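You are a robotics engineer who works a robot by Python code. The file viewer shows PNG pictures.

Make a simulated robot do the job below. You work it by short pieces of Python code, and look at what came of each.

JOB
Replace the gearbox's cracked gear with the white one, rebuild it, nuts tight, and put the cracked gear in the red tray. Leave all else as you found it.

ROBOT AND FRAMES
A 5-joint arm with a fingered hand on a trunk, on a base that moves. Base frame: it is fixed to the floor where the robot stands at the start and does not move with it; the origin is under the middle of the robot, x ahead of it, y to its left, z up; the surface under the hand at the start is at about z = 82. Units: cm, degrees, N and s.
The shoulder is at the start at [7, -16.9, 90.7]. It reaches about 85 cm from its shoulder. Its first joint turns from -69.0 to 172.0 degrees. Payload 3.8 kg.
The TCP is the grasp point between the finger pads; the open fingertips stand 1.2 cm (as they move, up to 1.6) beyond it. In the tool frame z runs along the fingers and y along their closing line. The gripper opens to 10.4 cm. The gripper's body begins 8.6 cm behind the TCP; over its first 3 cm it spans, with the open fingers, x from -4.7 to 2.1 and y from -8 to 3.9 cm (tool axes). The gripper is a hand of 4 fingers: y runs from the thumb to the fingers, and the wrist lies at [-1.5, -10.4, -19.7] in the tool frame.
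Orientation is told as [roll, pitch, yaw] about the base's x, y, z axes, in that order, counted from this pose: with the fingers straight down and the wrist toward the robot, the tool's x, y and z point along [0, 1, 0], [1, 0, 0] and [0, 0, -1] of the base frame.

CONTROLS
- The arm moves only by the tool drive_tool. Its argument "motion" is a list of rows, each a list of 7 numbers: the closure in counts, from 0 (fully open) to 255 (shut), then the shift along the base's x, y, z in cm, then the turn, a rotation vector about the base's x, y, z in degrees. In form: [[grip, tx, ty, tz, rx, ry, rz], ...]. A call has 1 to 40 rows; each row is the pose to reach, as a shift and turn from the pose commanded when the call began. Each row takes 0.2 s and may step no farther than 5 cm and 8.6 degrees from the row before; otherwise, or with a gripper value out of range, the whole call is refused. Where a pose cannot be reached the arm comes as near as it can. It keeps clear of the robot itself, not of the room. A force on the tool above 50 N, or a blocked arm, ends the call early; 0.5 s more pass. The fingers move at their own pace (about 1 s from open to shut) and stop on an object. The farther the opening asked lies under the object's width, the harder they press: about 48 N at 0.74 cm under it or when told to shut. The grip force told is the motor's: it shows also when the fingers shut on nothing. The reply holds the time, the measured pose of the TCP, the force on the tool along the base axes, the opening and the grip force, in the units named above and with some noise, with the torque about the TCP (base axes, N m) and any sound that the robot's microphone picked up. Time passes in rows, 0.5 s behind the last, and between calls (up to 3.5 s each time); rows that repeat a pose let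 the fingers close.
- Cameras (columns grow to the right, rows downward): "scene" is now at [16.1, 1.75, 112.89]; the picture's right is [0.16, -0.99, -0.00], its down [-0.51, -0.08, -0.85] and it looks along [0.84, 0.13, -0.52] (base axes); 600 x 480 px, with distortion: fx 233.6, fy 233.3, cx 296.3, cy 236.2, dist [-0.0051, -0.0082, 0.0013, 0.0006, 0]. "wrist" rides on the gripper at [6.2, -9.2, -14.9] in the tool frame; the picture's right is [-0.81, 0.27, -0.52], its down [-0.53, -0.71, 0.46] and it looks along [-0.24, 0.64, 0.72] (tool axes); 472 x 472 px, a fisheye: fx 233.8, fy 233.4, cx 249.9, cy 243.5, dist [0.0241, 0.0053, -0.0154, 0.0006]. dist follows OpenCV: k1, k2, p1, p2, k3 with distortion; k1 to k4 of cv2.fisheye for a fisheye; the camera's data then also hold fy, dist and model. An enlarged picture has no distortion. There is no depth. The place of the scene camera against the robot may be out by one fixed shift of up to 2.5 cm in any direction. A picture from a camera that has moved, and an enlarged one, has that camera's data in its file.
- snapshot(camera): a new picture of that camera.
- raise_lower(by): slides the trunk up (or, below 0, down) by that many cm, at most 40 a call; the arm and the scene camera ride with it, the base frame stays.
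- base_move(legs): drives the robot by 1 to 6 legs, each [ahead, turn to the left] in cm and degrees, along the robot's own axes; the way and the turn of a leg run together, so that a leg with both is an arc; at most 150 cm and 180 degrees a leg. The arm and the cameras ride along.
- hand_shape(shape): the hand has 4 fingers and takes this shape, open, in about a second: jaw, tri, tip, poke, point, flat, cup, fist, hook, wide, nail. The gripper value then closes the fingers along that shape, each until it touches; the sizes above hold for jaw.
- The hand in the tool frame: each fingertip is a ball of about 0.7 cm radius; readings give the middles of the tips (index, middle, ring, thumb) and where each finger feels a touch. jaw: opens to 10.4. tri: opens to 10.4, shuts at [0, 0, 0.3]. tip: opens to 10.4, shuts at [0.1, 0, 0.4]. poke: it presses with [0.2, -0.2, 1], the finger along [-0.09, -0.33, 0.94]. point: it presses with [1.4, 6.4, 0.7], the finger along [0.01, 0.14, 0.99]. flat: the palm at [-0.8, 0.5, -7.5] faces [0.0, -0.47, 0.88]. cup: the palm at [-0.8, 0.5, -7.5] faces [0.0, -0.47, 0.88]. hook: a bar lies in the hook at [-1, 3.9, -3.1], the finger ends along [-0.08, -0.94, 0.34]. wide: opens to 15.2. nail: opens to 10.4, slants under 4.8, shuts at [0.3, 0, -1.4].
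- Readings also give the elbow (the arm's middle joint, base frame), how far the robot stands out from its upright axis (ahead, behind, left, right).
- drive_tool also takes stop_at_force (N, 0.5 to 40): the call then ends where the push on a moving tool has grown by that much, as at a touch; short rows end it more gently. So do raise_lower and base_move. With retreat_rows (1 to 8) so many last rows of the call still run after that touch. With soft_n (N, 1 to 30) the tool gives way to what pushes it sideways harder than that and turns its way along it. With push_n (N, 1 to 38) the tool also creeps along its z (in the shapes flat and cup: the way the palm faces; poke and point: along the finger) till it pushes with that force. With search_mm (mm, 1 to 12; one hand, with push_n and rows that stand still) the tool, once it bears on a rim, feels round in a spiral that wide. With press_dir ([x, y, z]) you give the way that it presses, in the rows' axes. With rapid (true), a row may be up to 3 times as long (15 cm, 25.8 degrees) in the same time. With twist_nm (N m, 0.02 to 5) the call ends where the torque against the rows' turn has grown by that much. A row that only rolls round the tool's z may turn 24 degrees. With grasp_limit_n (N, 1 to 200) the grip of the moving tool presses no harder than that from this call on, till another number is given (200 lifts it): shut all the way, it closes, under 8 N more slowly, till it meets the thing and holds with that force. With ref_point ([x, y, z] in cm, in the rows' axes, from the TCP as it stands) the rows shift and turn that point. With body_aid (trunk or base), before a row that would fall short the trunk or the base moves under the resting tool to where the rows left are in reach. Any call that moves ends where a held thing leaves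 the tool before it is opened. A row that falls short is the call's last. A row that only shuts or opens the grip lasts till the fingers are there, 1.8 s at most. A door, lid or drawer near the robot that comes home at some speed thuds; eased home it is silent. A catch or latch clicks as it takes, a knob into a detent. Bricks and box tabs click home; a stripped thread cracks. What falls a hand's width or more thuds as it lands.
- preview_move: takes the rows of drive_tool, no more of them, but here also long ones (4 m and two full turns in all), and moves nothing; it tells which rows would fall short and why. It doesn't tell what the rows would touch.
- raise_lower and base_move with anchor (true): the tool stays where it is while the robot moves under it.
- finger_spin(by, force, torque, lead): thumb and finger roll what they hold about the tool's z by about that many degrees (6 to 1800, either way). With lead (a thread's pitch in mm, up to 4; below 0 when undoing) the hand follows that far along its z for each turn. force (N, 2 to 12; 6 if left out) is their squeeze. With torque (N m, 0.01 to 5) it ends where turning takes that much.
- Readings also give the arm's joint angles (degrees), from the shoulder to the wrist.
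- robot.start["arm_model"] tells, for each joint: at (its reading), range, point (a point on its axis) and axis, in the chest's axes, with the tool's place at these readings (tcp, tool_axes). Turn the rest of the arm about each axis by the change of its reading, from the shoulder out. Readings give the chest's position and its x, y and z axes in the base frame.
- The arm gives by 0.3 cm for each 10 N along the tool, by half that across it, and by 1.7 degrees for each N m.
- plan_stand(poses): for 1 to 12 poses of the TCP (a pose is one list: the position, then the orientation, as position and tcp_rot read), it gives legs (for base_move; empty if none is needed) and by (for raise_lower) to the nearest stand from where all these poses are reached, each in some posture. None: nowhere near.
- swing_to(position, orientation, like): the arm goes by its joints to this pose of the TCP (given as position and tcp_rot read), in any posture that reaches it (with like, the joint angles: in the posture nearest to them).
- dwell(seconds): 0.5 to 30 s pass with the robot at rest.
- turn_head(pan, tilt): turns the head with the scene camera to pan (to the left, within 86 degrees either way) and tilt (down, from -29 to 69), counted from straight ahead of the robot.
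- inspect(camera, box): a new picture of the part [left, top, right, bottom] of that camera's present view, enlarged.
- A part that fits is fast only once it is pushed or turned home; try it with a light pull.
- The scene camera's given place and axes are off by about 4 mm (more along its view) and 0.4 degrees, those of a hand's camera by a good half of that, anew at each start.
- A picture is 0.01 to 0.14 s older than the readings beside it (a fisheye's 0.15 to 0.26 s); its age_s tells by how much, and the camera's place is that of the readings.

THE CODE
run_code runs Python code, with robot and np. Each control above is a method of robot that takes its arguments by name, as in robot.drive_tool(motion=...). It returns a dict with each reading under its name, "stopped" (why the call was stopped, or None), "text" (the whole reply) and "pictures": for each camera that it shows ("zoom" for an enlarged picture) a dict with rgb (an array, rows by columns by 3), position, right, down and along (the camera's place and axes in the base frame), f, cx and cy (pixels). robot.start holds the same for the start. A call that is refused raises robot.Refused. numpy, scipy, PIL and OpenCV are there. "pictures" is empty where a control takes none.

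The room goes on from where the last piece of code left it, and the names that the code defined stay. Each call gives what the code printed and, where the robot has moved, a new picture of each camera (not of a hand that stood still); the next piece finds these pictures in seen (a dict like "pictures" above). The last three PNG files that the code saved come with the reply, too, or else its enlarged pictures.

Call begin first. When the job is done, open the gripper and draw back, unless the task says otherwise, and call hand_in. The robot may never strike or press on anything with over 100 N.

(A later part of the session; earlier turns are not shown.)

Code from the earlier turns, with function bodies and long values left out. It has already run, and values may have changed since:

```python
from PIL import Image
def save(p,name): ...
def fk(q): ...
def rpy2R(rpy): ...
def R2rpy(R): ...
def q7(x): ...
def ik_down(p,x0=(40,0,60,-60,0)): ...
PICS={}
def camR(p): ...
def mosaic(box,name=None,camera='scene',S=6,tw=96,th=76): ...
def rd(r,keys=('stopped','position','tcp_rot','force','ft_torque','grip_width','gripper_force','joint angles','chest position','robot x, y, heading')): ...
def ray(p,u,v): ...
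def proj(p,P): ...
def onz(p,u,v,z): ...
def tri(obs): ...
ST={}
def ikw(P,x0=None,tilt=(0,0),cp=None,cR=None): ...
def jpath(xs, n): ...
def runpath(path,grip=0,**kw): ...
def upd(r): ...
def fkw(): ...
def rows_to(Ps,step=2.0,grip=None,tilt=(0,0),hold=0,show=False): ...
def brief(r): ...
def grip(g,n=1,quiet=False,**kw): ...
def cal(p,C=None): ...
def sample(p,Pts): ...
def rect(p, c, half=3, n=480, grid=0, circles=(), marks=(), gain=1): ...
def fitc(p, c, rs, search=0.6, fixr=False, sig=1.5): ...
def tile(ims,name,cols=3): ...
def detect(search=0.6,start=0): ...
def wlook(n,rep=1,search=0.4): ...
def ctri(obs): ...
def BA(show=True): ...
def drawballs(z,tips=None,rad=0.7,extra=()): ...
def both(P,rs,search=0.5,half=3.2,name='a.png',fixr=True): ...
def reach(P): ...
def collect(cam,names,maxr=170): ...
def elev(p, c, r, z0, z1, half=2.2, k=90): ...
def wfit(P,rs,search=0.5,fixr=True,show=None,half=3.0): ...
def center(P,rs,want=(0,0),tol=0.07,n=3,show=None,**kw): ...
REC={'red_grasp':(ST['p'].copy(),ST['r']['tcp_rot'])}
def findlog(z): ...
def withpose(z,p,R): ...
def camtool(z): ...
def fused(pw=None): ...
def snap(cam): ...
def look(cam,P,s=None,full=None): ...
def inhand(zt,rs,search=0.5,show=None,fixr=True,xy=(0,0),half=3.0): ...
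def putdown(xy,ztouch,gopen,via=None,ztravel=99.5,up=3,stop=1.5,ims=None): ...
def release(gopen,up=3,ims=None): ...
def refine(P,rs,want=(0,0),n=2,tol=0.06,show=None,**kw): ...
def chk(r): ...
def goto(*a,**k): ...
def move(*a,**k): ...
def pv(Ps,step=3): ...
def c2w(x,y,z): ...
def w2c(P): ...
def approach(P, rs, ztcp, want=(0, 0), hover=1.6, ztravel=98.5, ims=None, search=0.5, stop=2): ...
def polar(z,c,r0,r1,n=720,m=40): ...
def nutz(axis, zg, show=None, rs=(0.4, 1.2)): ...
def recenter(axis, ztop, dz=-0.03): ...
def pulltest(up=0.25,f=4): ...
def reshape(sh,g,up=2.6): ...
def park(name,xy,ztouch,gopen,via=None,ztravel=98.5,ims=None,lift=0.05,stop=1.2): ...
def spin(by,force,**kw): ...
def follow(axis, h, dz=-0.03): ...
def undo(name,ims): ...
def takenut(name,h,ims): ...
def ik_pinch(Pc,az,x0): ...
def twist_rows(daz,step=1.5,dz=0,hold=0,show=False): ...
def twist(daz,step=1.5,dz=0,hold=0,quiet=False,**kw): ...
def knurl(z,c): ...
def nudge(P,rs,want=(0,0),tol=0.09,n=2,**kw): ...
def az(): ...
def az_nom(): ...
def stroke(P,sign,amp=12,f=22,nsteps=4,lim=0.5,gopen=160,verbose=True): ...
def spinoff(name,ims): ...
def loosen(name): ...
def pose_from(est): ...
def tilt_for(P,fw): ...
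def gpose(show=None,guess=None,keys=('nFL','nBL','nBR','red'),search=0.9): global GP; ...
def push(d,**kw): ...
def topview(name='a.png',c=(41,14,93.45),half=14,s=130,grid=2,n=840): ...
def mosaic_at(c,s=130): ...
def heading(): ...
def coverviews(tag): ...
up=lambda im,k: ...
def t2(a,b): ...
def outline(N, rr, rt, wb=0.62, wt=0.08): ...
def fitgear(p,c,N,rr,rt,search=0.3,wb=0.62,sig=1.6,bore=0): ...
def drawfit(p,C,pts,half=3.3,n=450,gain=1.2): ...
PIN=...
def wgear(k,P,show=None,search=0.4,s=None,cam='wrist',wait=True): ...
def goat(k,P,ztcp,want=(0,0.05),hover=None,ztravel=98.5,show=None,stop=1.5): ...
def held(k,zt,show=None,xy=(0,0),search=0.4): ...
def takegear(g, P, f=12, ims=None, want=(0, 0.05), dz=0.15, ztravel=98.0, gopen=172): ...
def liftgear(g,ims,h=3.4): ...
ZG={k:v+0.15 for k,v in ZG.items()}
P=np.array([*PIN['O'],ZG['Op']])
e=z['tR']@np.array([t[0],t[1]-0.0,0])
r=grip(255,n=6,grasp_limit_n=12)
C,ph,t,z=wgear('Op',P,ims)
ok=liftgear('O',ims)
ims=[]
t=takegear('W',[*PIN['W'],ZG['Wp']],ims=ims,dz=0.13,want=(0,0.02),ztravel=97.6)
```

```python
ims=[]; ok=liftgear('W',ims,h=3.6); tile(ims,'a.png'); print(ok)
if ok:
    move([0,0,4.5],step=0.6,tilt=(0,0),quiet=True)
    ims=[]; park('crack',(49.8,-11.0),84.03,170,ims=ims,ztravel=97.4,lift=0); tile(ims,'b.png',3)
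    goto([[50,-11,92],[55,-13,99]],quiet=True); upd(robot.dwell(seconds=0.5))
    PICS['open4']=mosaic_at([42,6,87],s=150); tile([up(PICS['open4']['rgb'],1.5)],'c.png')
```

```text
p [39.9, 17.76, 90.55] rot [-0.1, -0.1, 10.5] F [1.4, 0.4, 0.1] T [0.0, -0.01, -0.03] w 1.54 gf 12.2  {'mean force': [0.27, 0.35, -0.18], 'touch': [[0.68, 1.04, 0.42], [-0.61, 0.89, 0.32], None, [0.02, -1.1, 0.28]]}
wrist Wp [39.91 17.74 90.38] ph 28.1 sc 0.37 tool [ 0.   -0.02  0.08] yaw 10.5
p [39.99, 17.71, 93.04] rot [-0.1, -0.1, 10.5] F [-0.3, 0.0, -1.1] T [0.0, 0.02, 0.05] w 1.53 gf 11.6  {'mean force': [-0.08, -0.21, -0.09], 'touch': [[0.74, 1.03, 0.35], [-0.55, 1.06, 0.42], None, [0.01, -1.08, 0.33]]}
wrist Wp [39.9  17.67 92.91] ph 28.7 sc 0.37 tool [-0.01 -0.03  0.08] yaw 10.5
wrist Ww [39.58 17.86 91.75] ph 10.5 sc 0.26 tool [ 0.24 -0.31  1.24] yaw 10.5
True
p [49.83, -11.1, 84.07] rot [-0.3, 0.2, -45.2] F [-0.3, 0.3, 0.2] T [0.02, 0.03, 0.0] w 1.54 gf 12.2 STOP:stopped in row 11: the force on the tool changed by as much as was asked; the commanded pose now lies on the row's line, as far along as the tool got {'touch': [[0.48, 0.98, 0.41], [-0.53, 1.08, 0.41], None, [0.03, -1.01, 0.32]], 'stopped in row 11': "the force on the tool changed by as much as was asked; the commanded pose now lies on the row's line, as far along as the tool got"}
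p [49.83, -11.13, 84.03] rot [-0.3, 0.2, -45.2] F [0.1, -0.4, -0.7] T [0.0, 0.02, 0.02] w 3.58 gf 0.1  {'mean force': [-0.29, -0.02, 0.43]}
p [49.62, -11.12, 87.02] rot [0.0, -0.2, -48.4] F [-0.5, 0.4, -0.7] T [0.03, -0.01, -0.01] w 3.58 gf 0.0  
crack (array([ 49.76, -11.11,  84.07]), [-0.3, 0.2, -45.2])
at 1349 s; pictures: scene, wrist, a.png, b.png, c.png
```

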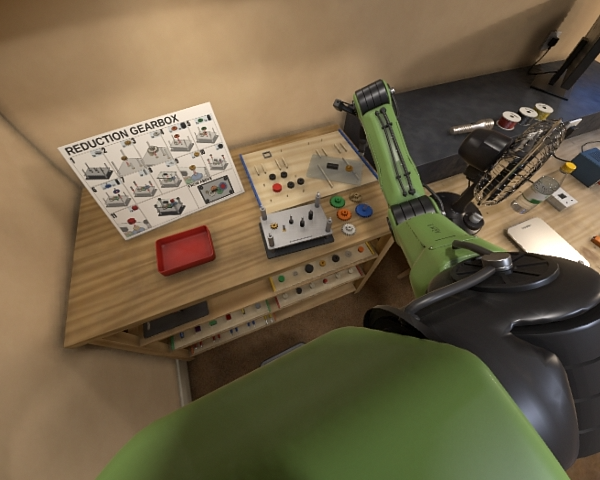

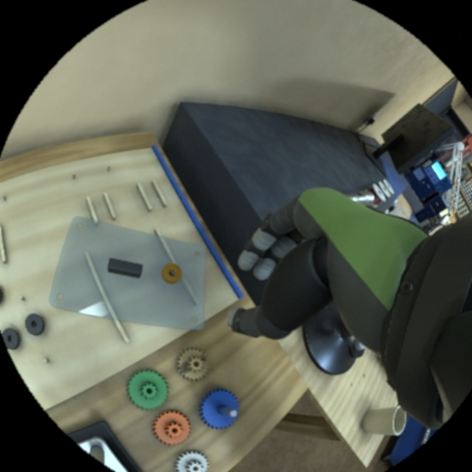

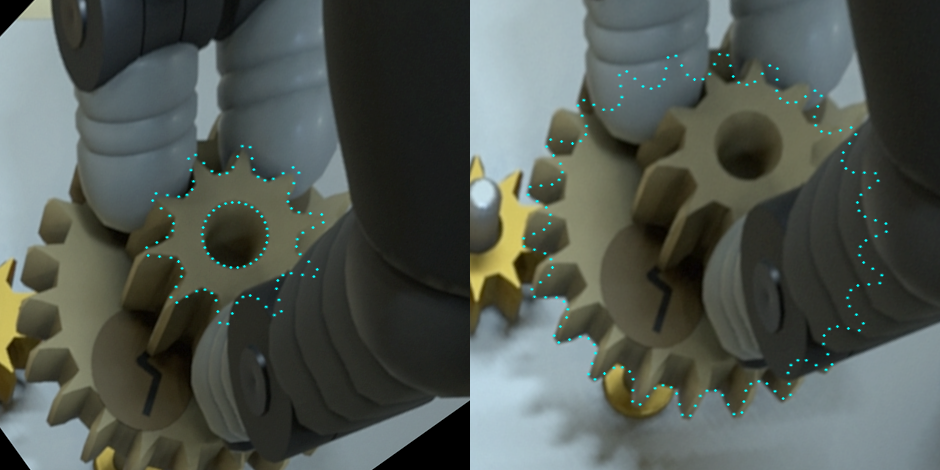

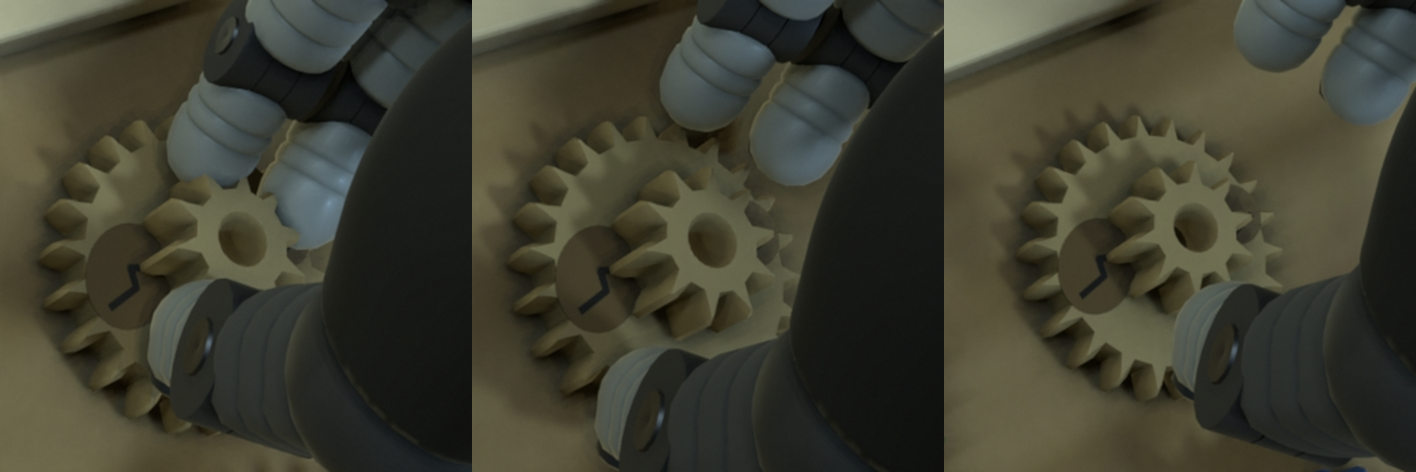

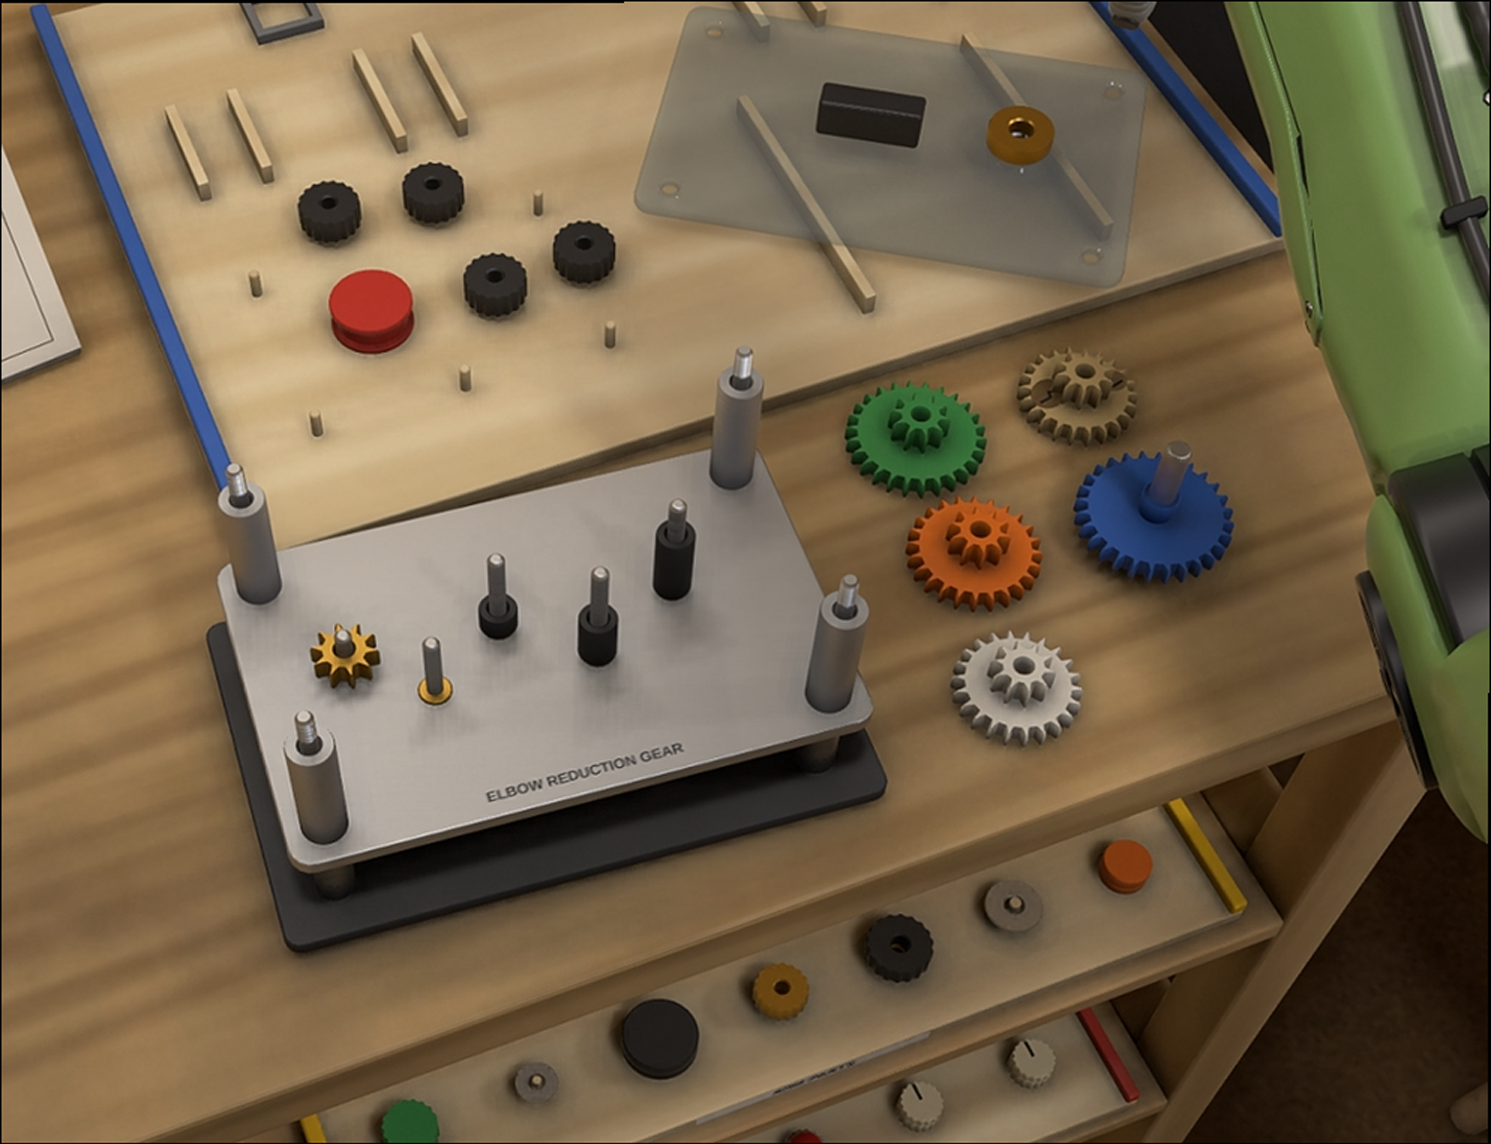

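```python
upd(robot.dwell(seconds=0.5))
p=mosaic_at([41,14,88],s=110); PICS['open5']=p
im1=rect(p,[41,14,88.0],half=12,n=900,grid=2)
p2=mosaic_at([44,-6,84],s=110); PICS['park5']=p2
im2=rect(p2,[44,-6,84.0],half=11,n=900,grid=2)
tile([im1,im2],'a.png',cols=2)
Image.fromarray(snap('scene')['rgb']).save('b.png')
print(REC['W_grasp'],REC['O_grasp'],REC['G_grasp'],REC['B_grasp'])
```

```text
(array([39.95, 17.72, 89.26]), array([[-0.17,  0.98,  0.  ],
       [ 0.98,  0.17,  0.  ],
       [ 0.  ,  0.  , -1.  ]]), array([ 0.  , -0.02,  0.08]), np.float64(27.845909022907232), array([-0.04,  0.02,  1.24]), np.float64(9.76991559297867)) (array([42.  , 14.93, 90.25]), array([[-0.07,  1.  , -0.  ],
       [ 1.  ,  0.07, -0.  ],
       [-0.  , -0.  , -1.  ]]), array([-0.03, -0.01,  0.07]), np.float64(19.751628330765463)) (array([39.98, 11.89, 91.29]), array([[ 0.04,  1.  ,  0.01],
       [ 1.  , -0.04, -0.  ],
       [-0.  ,  0.01, -1.  ]]), array([-0.06,  0.04,  0.24]), np.float64(14.631573869471014), array([-0.06,  0.09,  1.4 ]), np.float64(10.794123049792608)) (array([41.91,  8.5 , 91.15]), array([[ 0.18,  0.98, -0.  ],
       [ 0.98, -0.18,  0.  ],
       [ 0.  , -0.  , -1.  ]]), array([0.15, 0.05, 0.23]), np.float64(1.2894930339644448))
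at 1350 s; pictures: scene, wrist, a.png, b.png
```

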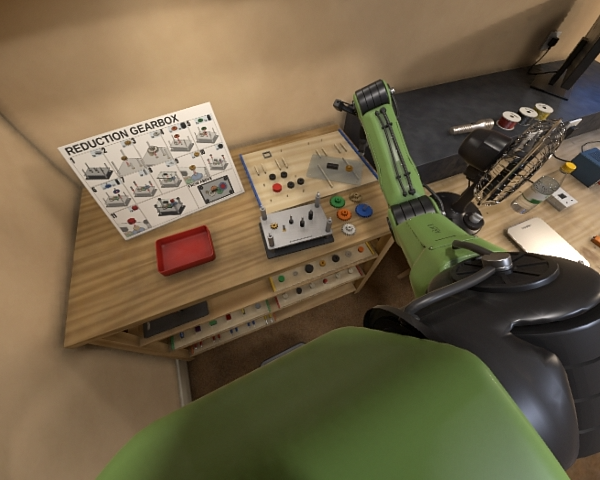

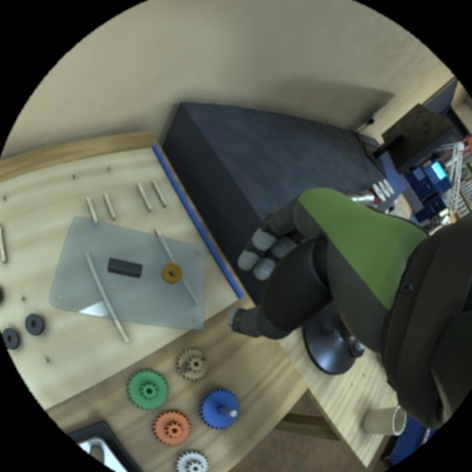

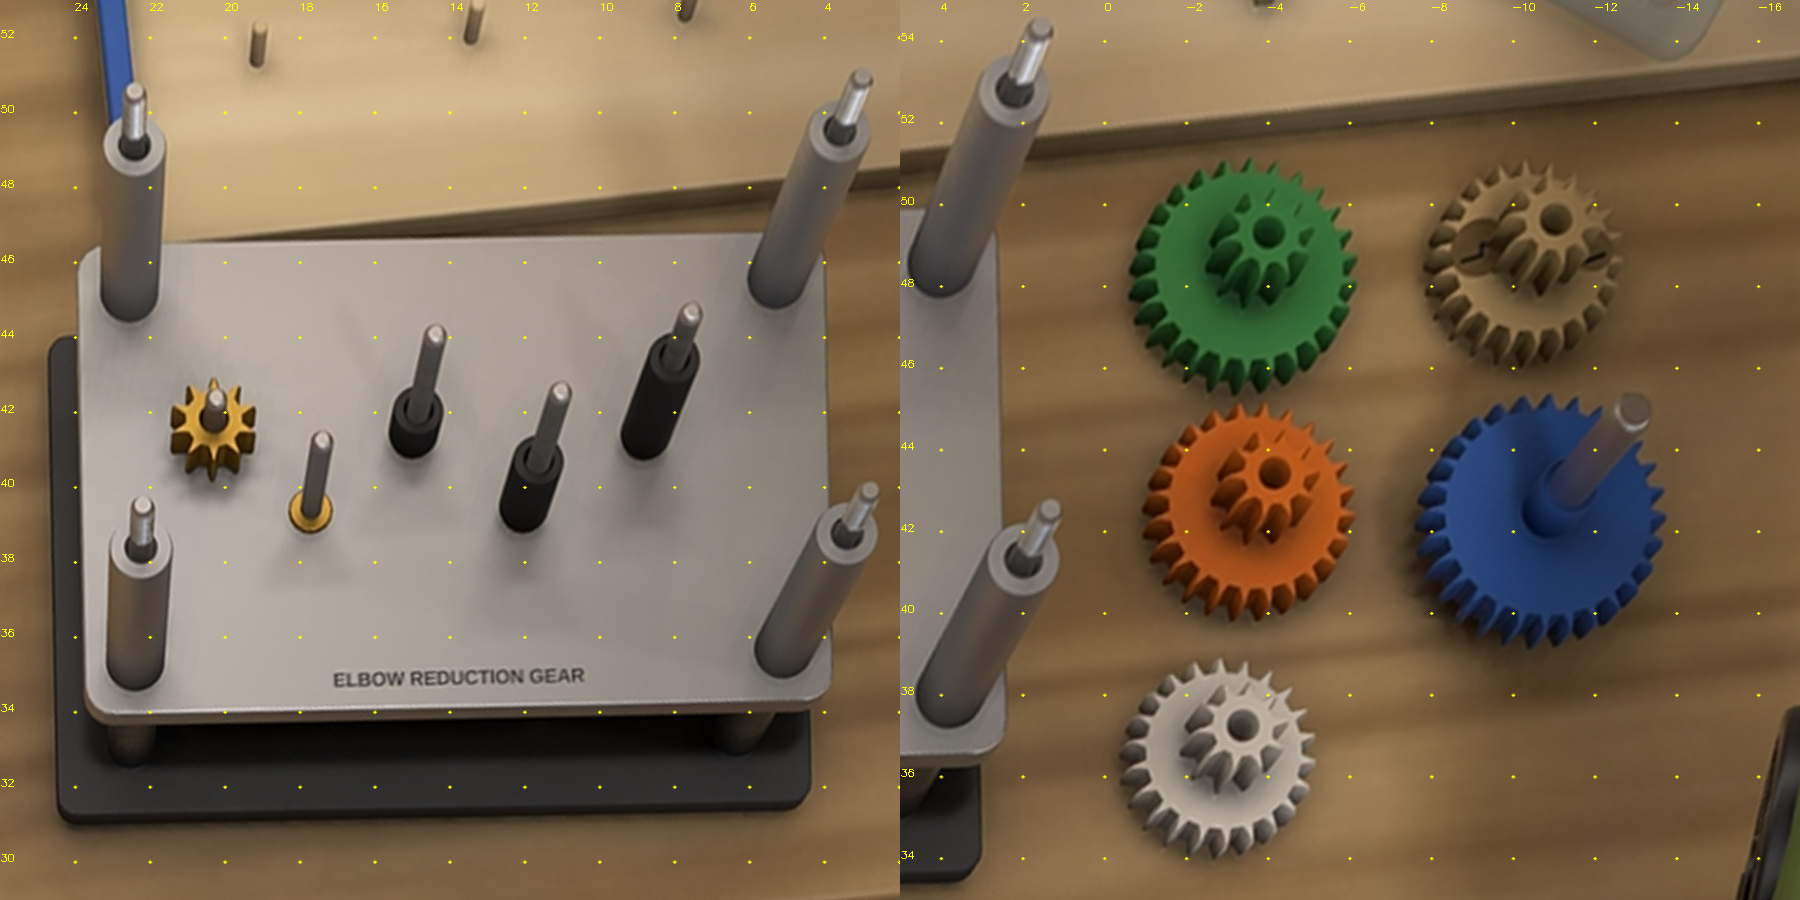

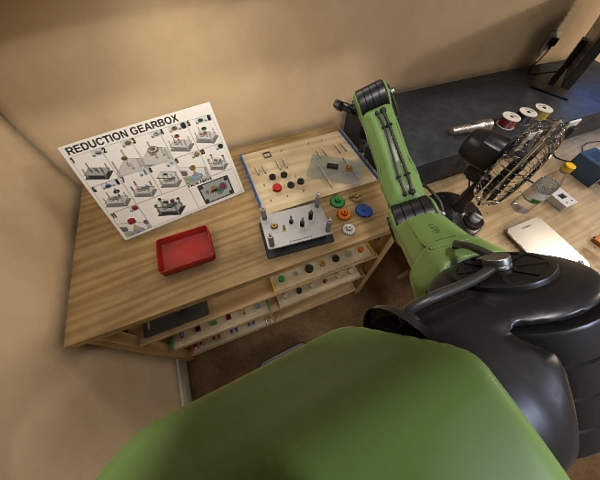

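```python
ims=[]
C,phY,t,z=wgear('Yp',[*PIN['Y'],88.03],ims,cam='scene',s=40,wait=False)
C,phWw,t,z=wgear('Ww',[37.43,-3.36,82.75],ims,cam='scene',s=50,wait=False)
C,phWp,t,z=wgear('Wp',[37.43,-3.36,83.9],ims,cam='scene',s=50,wait=False)
for P in ([37.43,-3.36,84.1],[39.95,17.7,91]):
    x,t,R,_=ikw(np.array(P)); print(P,R2rpy(R),np.round(x))
tile(ims,'a.png')
print(pv([[37.43,-3.36,98],[37.43,-3.36,84.1]]))
```

```text
scene Yp [41.81 20.3  88.03] ph 0.0 sc 0.55 tool [ 10.23 -34.34  11.09] yaw -51.5
scene Ww [37.35 -3.44 82.75] ph 1.9 sc 0.42 tool [ -8.03 -18.51  16.31] yaw -51.5
scene Wp [37.32 -3.43 83.9 ] ph 23.9 sc 0.37 tool [ -8.05 -18.54  15.16] yaw -51.5
[37.43, -3.36, 84.1] [ -0.     0.   -34.06] [ -7.  29. 114. -82.  54.]
[39.95, 17.7, 91] [-0.    0.   10.31] [  7.  -1. 120. -90.  -1.]
every row is in reach
at 1350 s; pictures: scene, wrist, a.png
```

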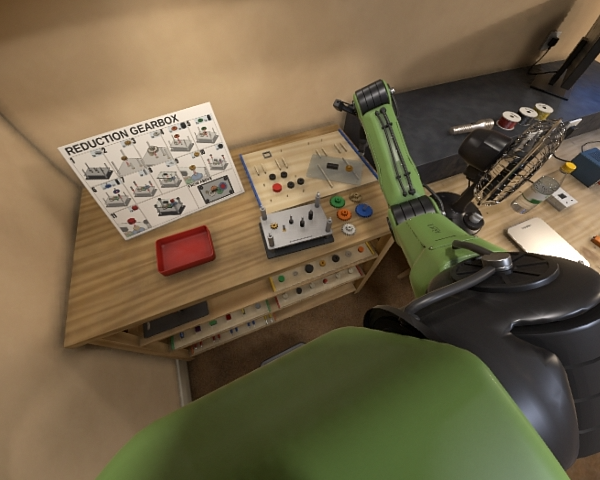

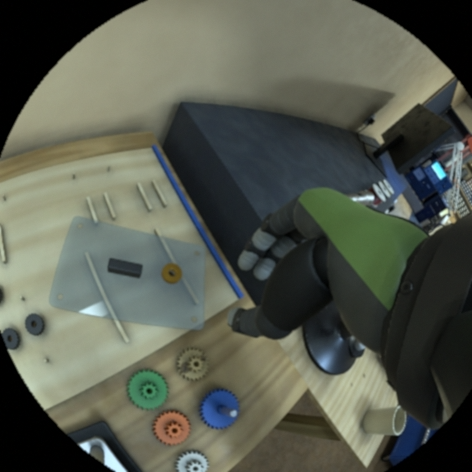

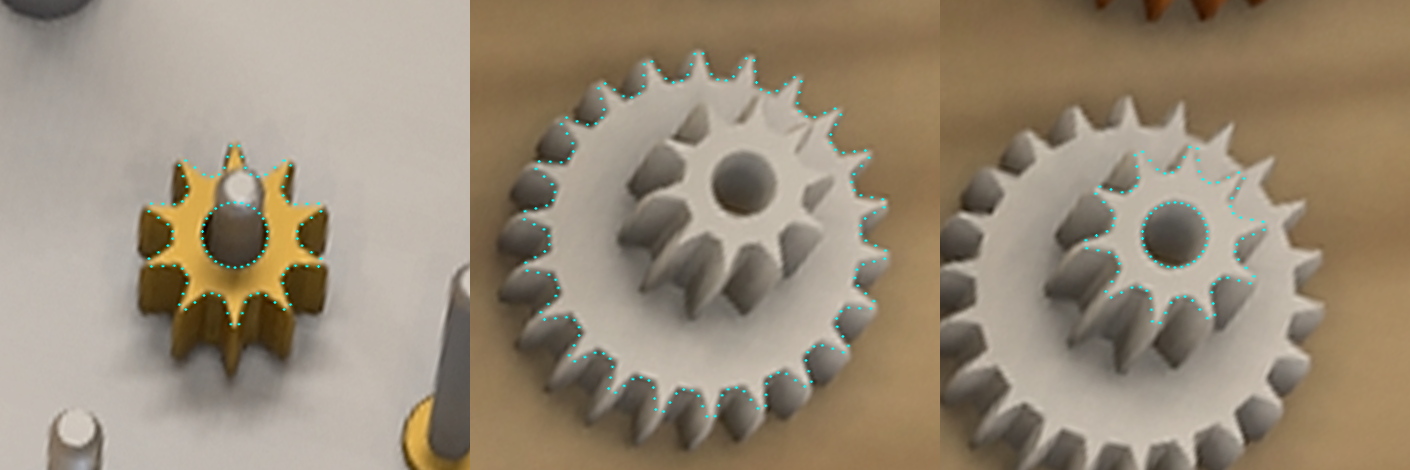

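```python
def mesherr(f1,N1,P1,f2,N2,P2):
    a=np.degrees(np.arctan2(P2[1]-P1[1],P2[0]-P1[0]))
    return ((f1-a)*N1+(f2-a-180)*N2)%360-180
ims=[]
grip(172,quiet=True)
r=goto([[44,-6,98.5]],step=2,quiet=True)
t=takegear('W',[37.35,-3.40,84.03],ims=ims,ztravel=96,dz=0.12)
print(liftgear('W',ims))
tile(ims,'a.png',cols=4)
```

```text
wrist Wp [37.28 -3.31 84.03] ph 24.2 sc 0.38 tool [ 0.09 -0.06  2.32] yaw -36.9
p [37.31, -3.29, 84.27] rot [-0.1, 0.2, -34.3] F [-0.6, -0.4, 0.8] T [0.01, 0.06, -0.02] w 3.51 gf 0.1  
wrist Wp [37.31 -3.27 84.03] ph 24.3 sc 0.37 tool [0.02 0.04 0.17] yaw -34.3
p [37.31, -3.26, 84.3] rot [-0.1, 0.2, -34.3] F [0.3, -1.0, 1.4] T [0.02, 0.05, -0.01] w 1.38 gf 8.6  {'mean force': [-0.04, 0.03, 0.42], 'touch': [[0.62, 1.07, 0.33], [-0.56, 0.95, 0.39], None, [0.09, -1.13, 0.51]]}
[[0.91, 1.41, 0.34], [-0.84, 1.33, 0.39], [-2.46, -0.45, -6.41], [0.04, -1.42, 0.36]]
wrist Wp [37.26 -3.22 84.03] ph 18.4 sc 0.35 tool [ 0.03 -0.02  0.2 ] yaw -34.3
wrist Ww [37.29 -3.27 82.87] ph 13.1 sc 0.24 tool [0.   0.03 1.36] yaw -34.3
p [37.22, -3.22, 85.32] rot [-0.2, 0.0, -34.9] F [-0.2, 0.7, -0.2] T [-0.01, -0.03, -0.01] w 1.35 gf 8.5  {'mean force': [-0.11, 0.55, -0.11], 'touch': [[0.46, 1.11, 0.35], [-0.62, 1.03, 0.39], None, [-0.1, -1.01, 0.47]]}
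wrist Wp [37.14 -3.18 85.1 ] ph 19.2 sc 0.35 tool [ 0.02 -0.12  0.2 ] yaw -34.9
p [37.37, -3.2, 86.39] rot [0.0, -0.2, -36.6] F [-0.6, -0.1, -0.3] T [0.03, -0.03, 0.01] w 0.0 gf 0.1 STOP:stopped in row 9: the held thing left the tool; the commanded pose is now the measured one {'stopped in row 9': 'the held thing left the tool; the commanded pose is now the measured one'}
wrist Wp [37.6  -3.43 86.16] ph 20.2 sc 0.18 tool [0.04 0.34 0.2 ] yaw -36.6
wrist Ww [37.53 -2.99 85.  ] ph 15.5 sc 0.18 tool [0.35 0.02 1.36] yaw -36.6
False
at 1369 s; pictures: scene, wrist, a.png
```

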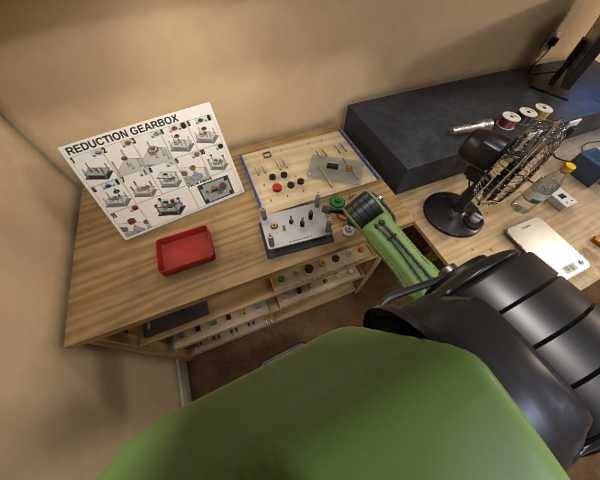

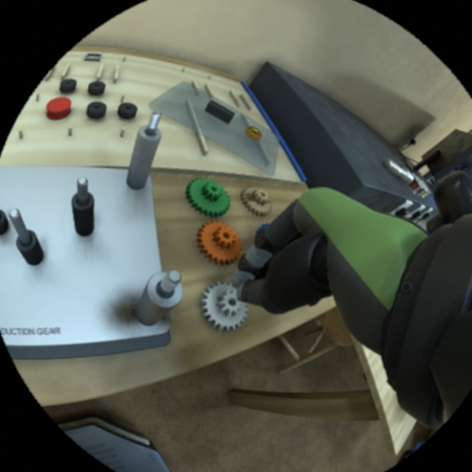

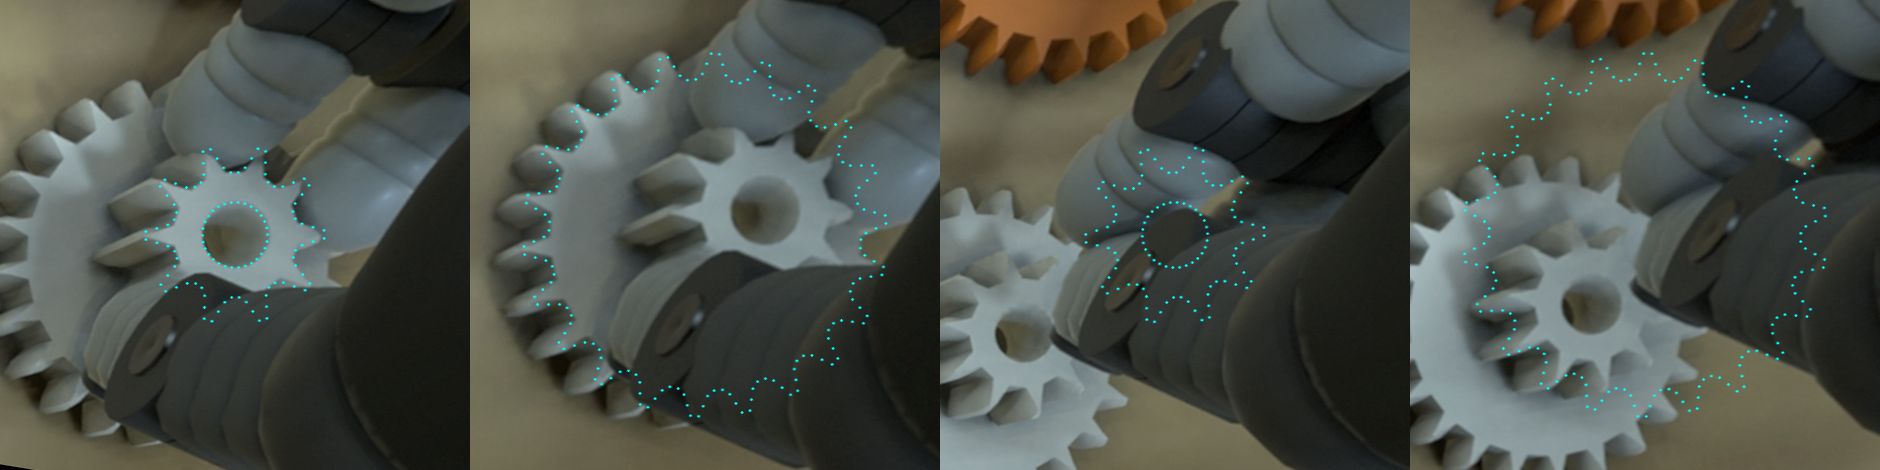

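```python
ims=[]
move([0,0,2.0],step=0.5,tilt=(0,0),quiet=True)
grip(172,n=2,quiet=True)
C,ph,t,z=wgear('Wp',[37.2,-3.2,84.0],ims,search=0.6)
C2,ph2,t2,z2=wgear('Ww',[C[0],C[1],82.85],ims,search=0.4)
tile(ims,'a.png',cols=4)
print(REC['O_park'],REC['G_park'],REC['crack_park'])
```

```text
wrist Wp [36.85 -2.94 84.  ] ph 11.4 sc 0.36 tool [-0.05 -0.57  4.35] yaw -39.4
wrist Ww [36.87 -2.96 82.85] ph 5.4 sc 0.41 tool [-0.06 -0.55  5.5 ] yaw -39.4
(array([43.48, -4.09, 83.97]), [-0.2, 0.1, -34.0]) (array([49.48, -4.07, 83.99]), [0.0, -0.1, -31.6]) (array([ 49.76, -11.11,  84.07]), [-0.3, 0.2, -45.2])
at 1373 s; pictures: scene, wrist, a.png
```

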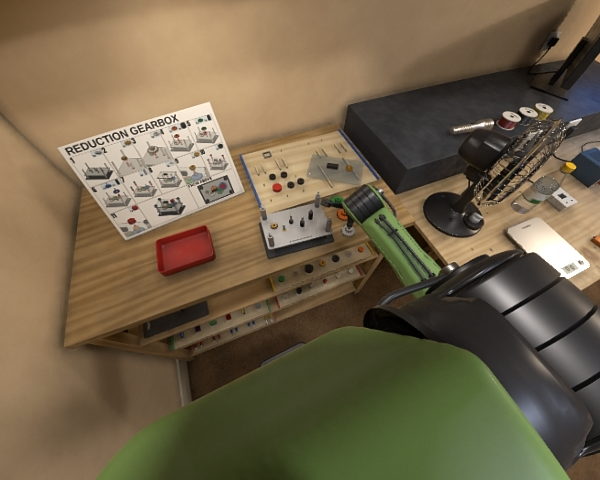

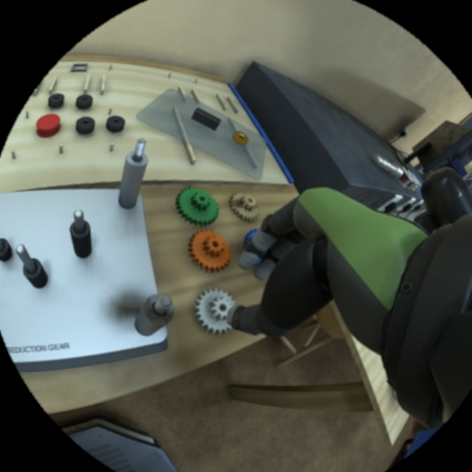

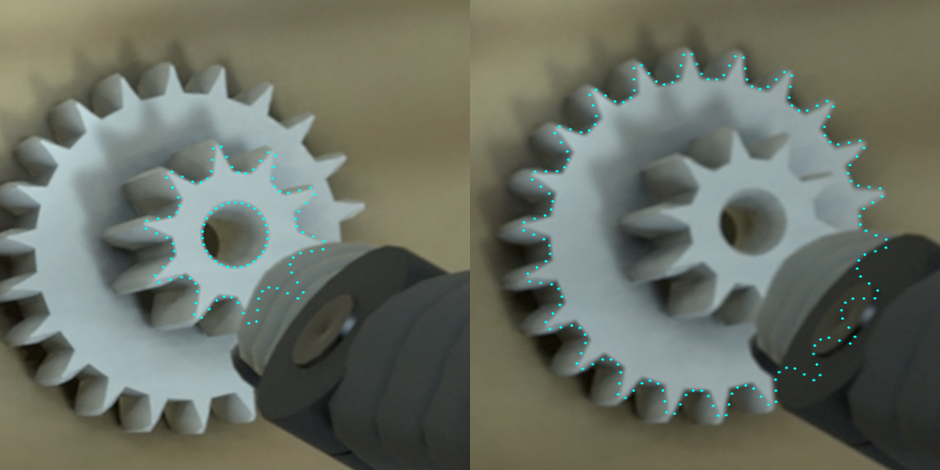

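```python
ims=[]
P=np.array([36.85,-2.95,84.0])
C,ph,t,z=goat('Wp',P,84.03,ztravel=None,stop=1.2)
print('tcp',z['tcp'])
if z['tcp'][2]>84.09 and not ST['r']['stopped']:
    r=move([0,0,84.03-z['tcp'][2]],step=0.08,stop_at_force=1.2,tilt=(0,0)); print(fused()[0])
r=grip(255,n=5,grasp_limit_n=12); print(r['fingertips'])
C,ph,t,z=wgear('Wp',P,ims); REC['W2_grasp']=(z['tcp'],z['tR'],t,ph)
tile(ims,'a.png',cols=4)
```

```text
wrist Wp [36.82 -2.93 84.  ] ph 11.2 sc 0.37 tool [0.02 0.02 2.2 ] yaw -35.6
p [36.81, -2.96, 84.04] rot [-0.1, 0.1, -32.4] F [0.8, -0.1, 0.4] T [0.02, 0.01, -0.01] w 3.19 gf 0.0  
wrist Wp [36.81 -2.92 84.  ] ph 11.4 sc 0.37 tool [ 0.01 -0.02 -0.01] yaw -32.5
tcp [36.82 -2.94 83.99]
p [36.81, -2.96, 84.05] rot [-0.1, 0.0, -32.4] F [0.2, -0.1, 0.2] T [-0.02, -0.04, -0.03] w 1.66 gf 10.6  {'mean force': [0.12, 0.01, 0.63], 'touch': [[0.53, 0.93, 0.49], [-0.47, 1.05, 0.36], None, [0.01, -1.24, 0.27]]}
[[0.95, 1.28, 0.43], [-0.87, 1.34, 0.33], [-2.55, -0.8, -6.14], [-0.07, -1.69, 0.2]]
wrist Wp [36.67 -2.95 84.  ] ph 23.5 sc 0.36 tool [-0.08 -0.11  0.01] yaw -32.5
at 1380 s; pictures: scene, wrist, a.png
```

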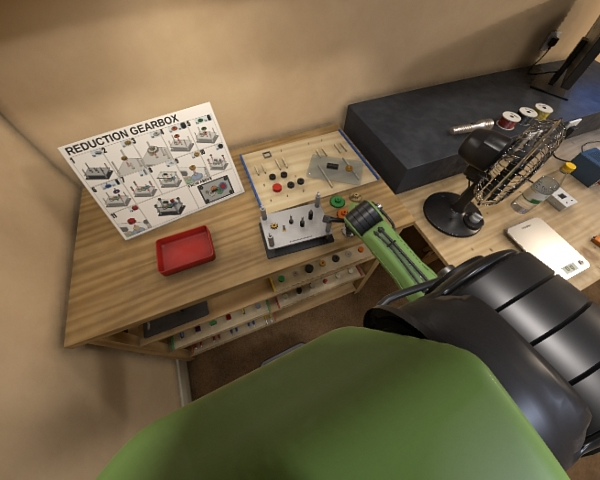

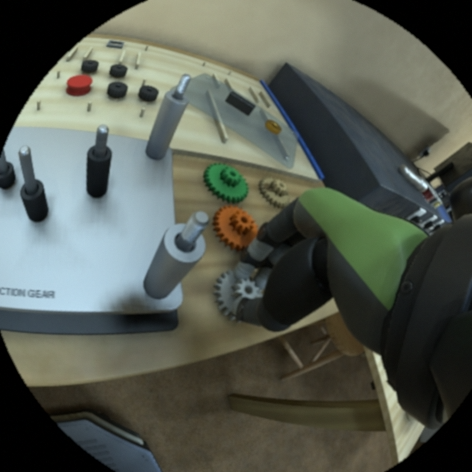

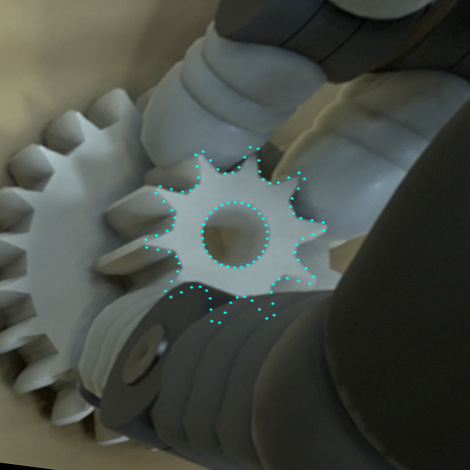

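```python
ims=[]
r=move([0,0,0.6],step=0.1,stop_at_force=3,tilt=(0,0),hold=2); held('Wp',0.01,ims)
for i in range(2):
    r=upd(robot.dwell(seconds=2)); brief(r); held('Wp',0.01,ims)
held('Ww',1.17,ims)
tile(ims,'a.png',cols=4)
```

```text
p [36.75, -2.93, 84.84] rot [-0.2, 0.0, -33.1] F [0.1, 0.7, 0.1] T [-0.01, -0.04, 0.01] w 1.55 gf 9.8  {'mean force': [0.09, 0.01, -0.27], 'touch': [[0.69, 0.93, 0.41], [-0.47, 1.09, 0.26], None, [0.15, -1.22, 0.31]]}
wrist Wp [36.64 -2.93 84.68] ph 22.2 sc 0.36 tool [-0.05 -0.09  0.01] yaw -33.1
p [36.76, -2.94, 84.83] rot [-0.2, 0.0, -33.1] F [-0.1, 0.1, -0.4] T [-0.03, -0.02, 0.02] w 1.53 gf 12.1  {'mean force': [-0.16, 0.06, -0.24], 'touch': [[0.73, 0.79, 0.34], [-0.53, 1.05, 0.21], None, [0.09, -1.2, 0.37]]}
wrist Wp [36.62 -2.91 84.68] ph 21.6 sc 0.36 tool [-0.05 -0.11  0.01] yaw -33.1
p [36.76, -2.94, 84.83] rot [-0.2, 0.0, -33.1] F [-0.4, -0.1, -0.4] T [0.01, -0.04, -0.01] w 1.53 gf 11.4  {'mean force': [-0.2, 0.06, -0.18], 'touch': [[0.73, 0.76, 0.39], [-0.52, 0.96, 0.27], None, [0.11, -1.22, 0.32]]}
wrist Wp [36.62 -2.91 84.68] ph 21.6 sc 0.36 tool [-0.05 -0.11  0.01] yaw -33.1
wrist Ww [36.49 -2.56 83.52] ph 16.1 sc 0.23 tool [ 0.18 -0.41  1.17] yaw -33.1
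at 1387 s; pictures: scene, wrist, a.png
```

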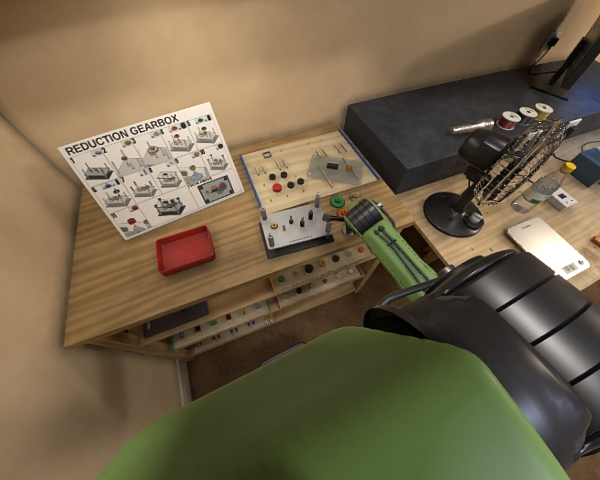

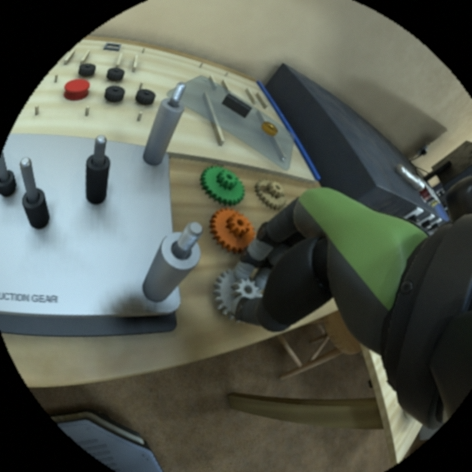

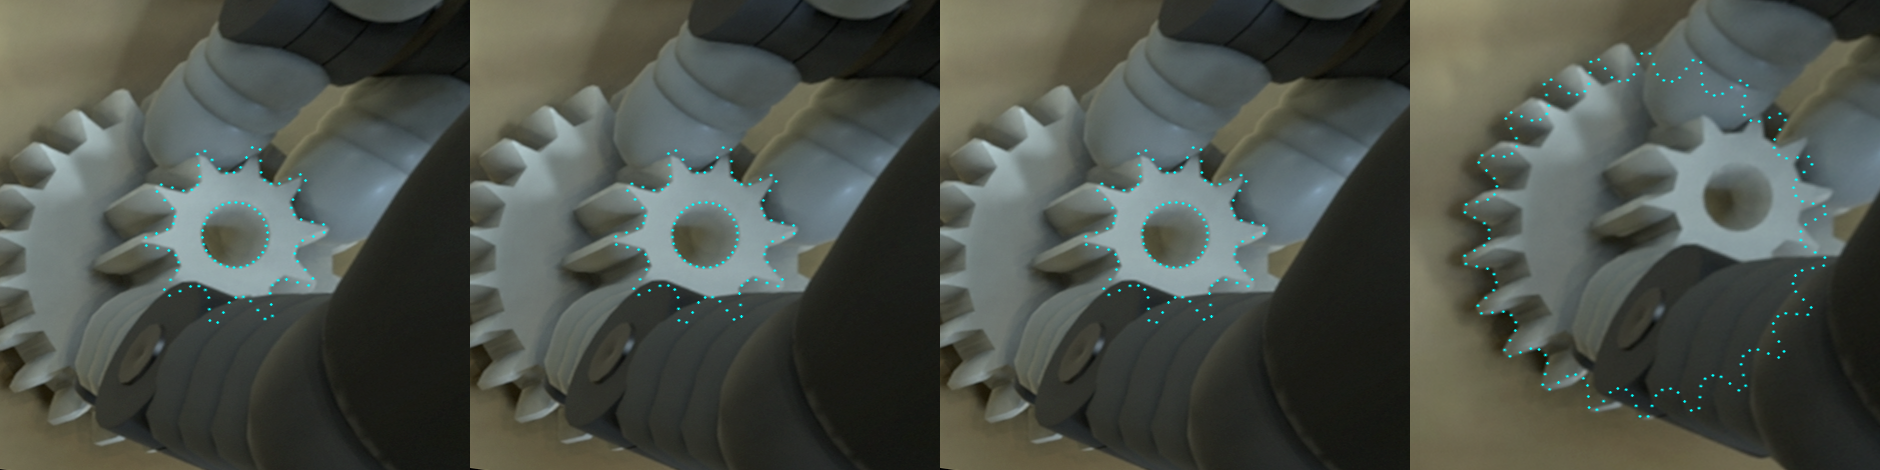

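```python
ims=[]
def lineup(k,zt,xy,ims=None,tol=0.05,n=3,t0=(0,0)):
    for i in range(n+1):
        C,ph,t,z=held(k,zt,ims if i==0 else None,xy=t0)
        e=np.array([xy[0]-C[0],xy[1]-C[1],0])
        if np.linalg.norm(e)<tol or i==n: break
        assert np.linalg.norm(e)<0.8
        move(e*0.9,quiet=True,tilt=(0,0))
    return C,ph,t,z
r=goto([[36.8,-2.9,88]],step=0.5,quiet=True); brief(r)
held('Wp',0.01)
r=goto([[36.8,-2.9,97.5],[40.05,17.78,97.5]],step=1.2); 
C,ph,t,z=held('Wp',0.01,ims)
c,r_,s=fitc(z2:=look('wrist',[39.95,17.7,89.9]),[39.95,17.7,89.9],[0.2],search=0.3,fixr=True); print('pin',c,s)
ims.append(rect(z2,[39.95,17.7,89.9],half=3,n=470,marks=[(39.95,17.7)]))
tile(ims,'a.png',cols=4)
```

```text
p [36.82, -2.89, 87.94] rot [0.3, -0.1, -38.3] F [-0.3, 0.0, 0.1] T [0.02, -0.02, 0.0] w 1.53 gf 12.0  {'touch': [[0.7, 0.87, 0.48], [-0.47, 1.05, 0.28], None, [0.12, -1.25, 0.35]]}
wrist Wp [36.67 -2.89 87.79] ph 16.2 sc 0.37 tool [-0.05 -0.11  0.01] yaw -38.2
p [39.99, 17.78, 97.45] rot [-0.1, 0.2, 10.8] F [1.1, 0.7, -0.5] T [-0.02, -0.02, -0.01] w 1.53 gf 11.9  {'touch': [[0.65, 0.88, 0.45], [-0.49, 0.97, 0.3], None, [0.06, -1.23, 0.29]]}
wrist Wp [39.88 17.76 97.43] ph 28.6 sc 0.35 tool [-0.03 -0.12  0.01] yaw 10.8
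pin [39.99 17.67 89.9 ] 0.38671156533189927
at 1396 s; pictures: scene, wrist, a.png
```

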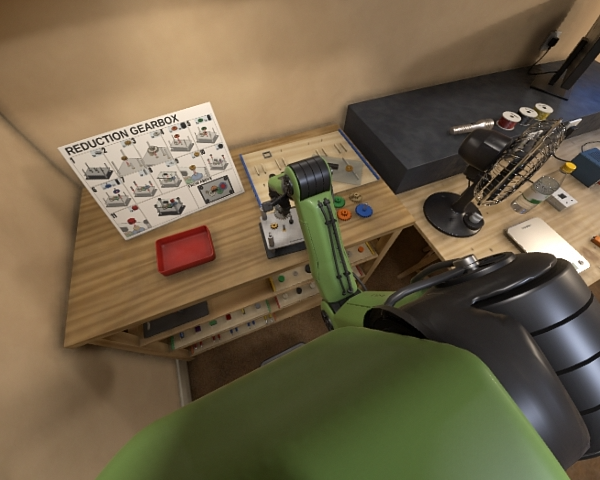

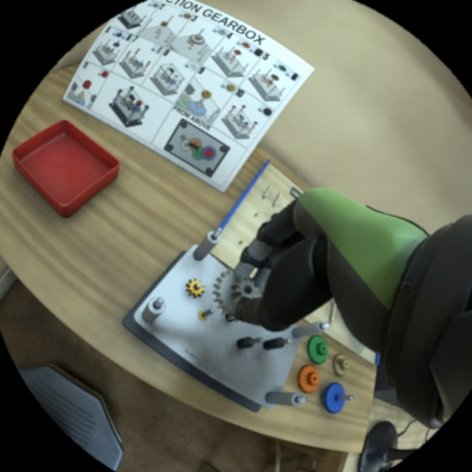

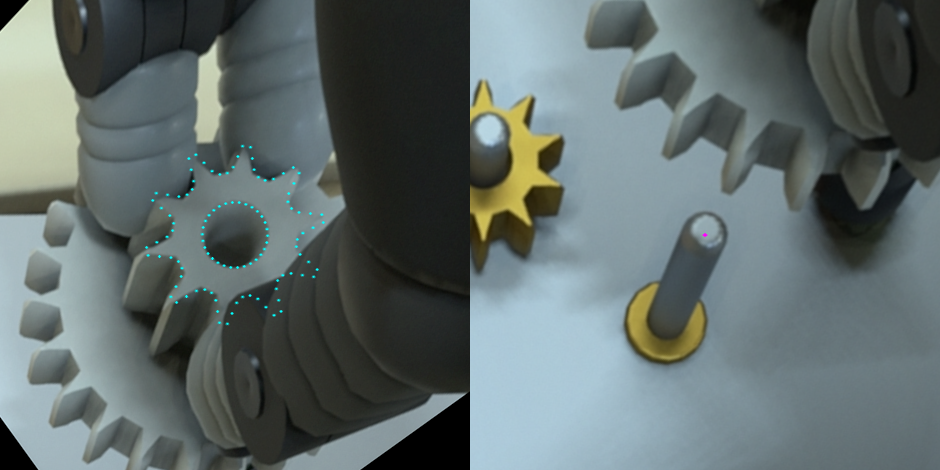

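```python
ims=[]
r=goto([[40.08,17.72,92.5]],step=0.6,stop_at_force=2)
C,ph,t,z=lineup('Wp',0.01,(39.97,17.68),ims)
r=move([0,0,90.6-z['tcp'][2]],step=0.1,stop_at_force=1.5,tilt=(0,0),hold=2)
C,ph,t,z=held('Wp',0.01,ims)
ims.append(z['rgb'])
tile(ims,'a.png',cols=4)
```

```text
p [40.15, 17.71, 92.37] rot [-0.1, 0.0, 10.8] F [-0.4, 0.1, -0.2] T [0.0, 0.03, 0.04] w 1.45 gf 11.9  {'touch': [[0.63, 0.89, 0.41], [-0.51, 0.99, 0.37], None, [0.04, -1.18, 0.25]]}
wrist Wp [40.05 17.62 92.38] ph 29.3 sc 0.34 tool [-0.08 -0.15  0.01] yaw 10.7
wrist Wp [39.93 17.67 92.31] ph 29.3 sc 0.34 tool [-0.08 -0.15  0.01] yaw 10.7
p [40.16, 17.76, 90.73] rot [0.1, 0.0, 10.6] F [-0.6, 0.5, -0.5] T [0.01, -0.03, -0.04] w 1.43 gf 11.8  {'mean force': [-0.31, 0.49, 0.14], 'touch': [[0.64, 0.84, 0.34], [-0.43, 1.03, 0.45], None, [0.01, -1.26, 0.31]]}
wrist Wp [39.97 17.7  90.73] ph 28.4 sc 0.34 tool [-0.08 -0.16  0.01] yaw 10.5
at 1404 s; pictures: scene, wrist, a.png
```

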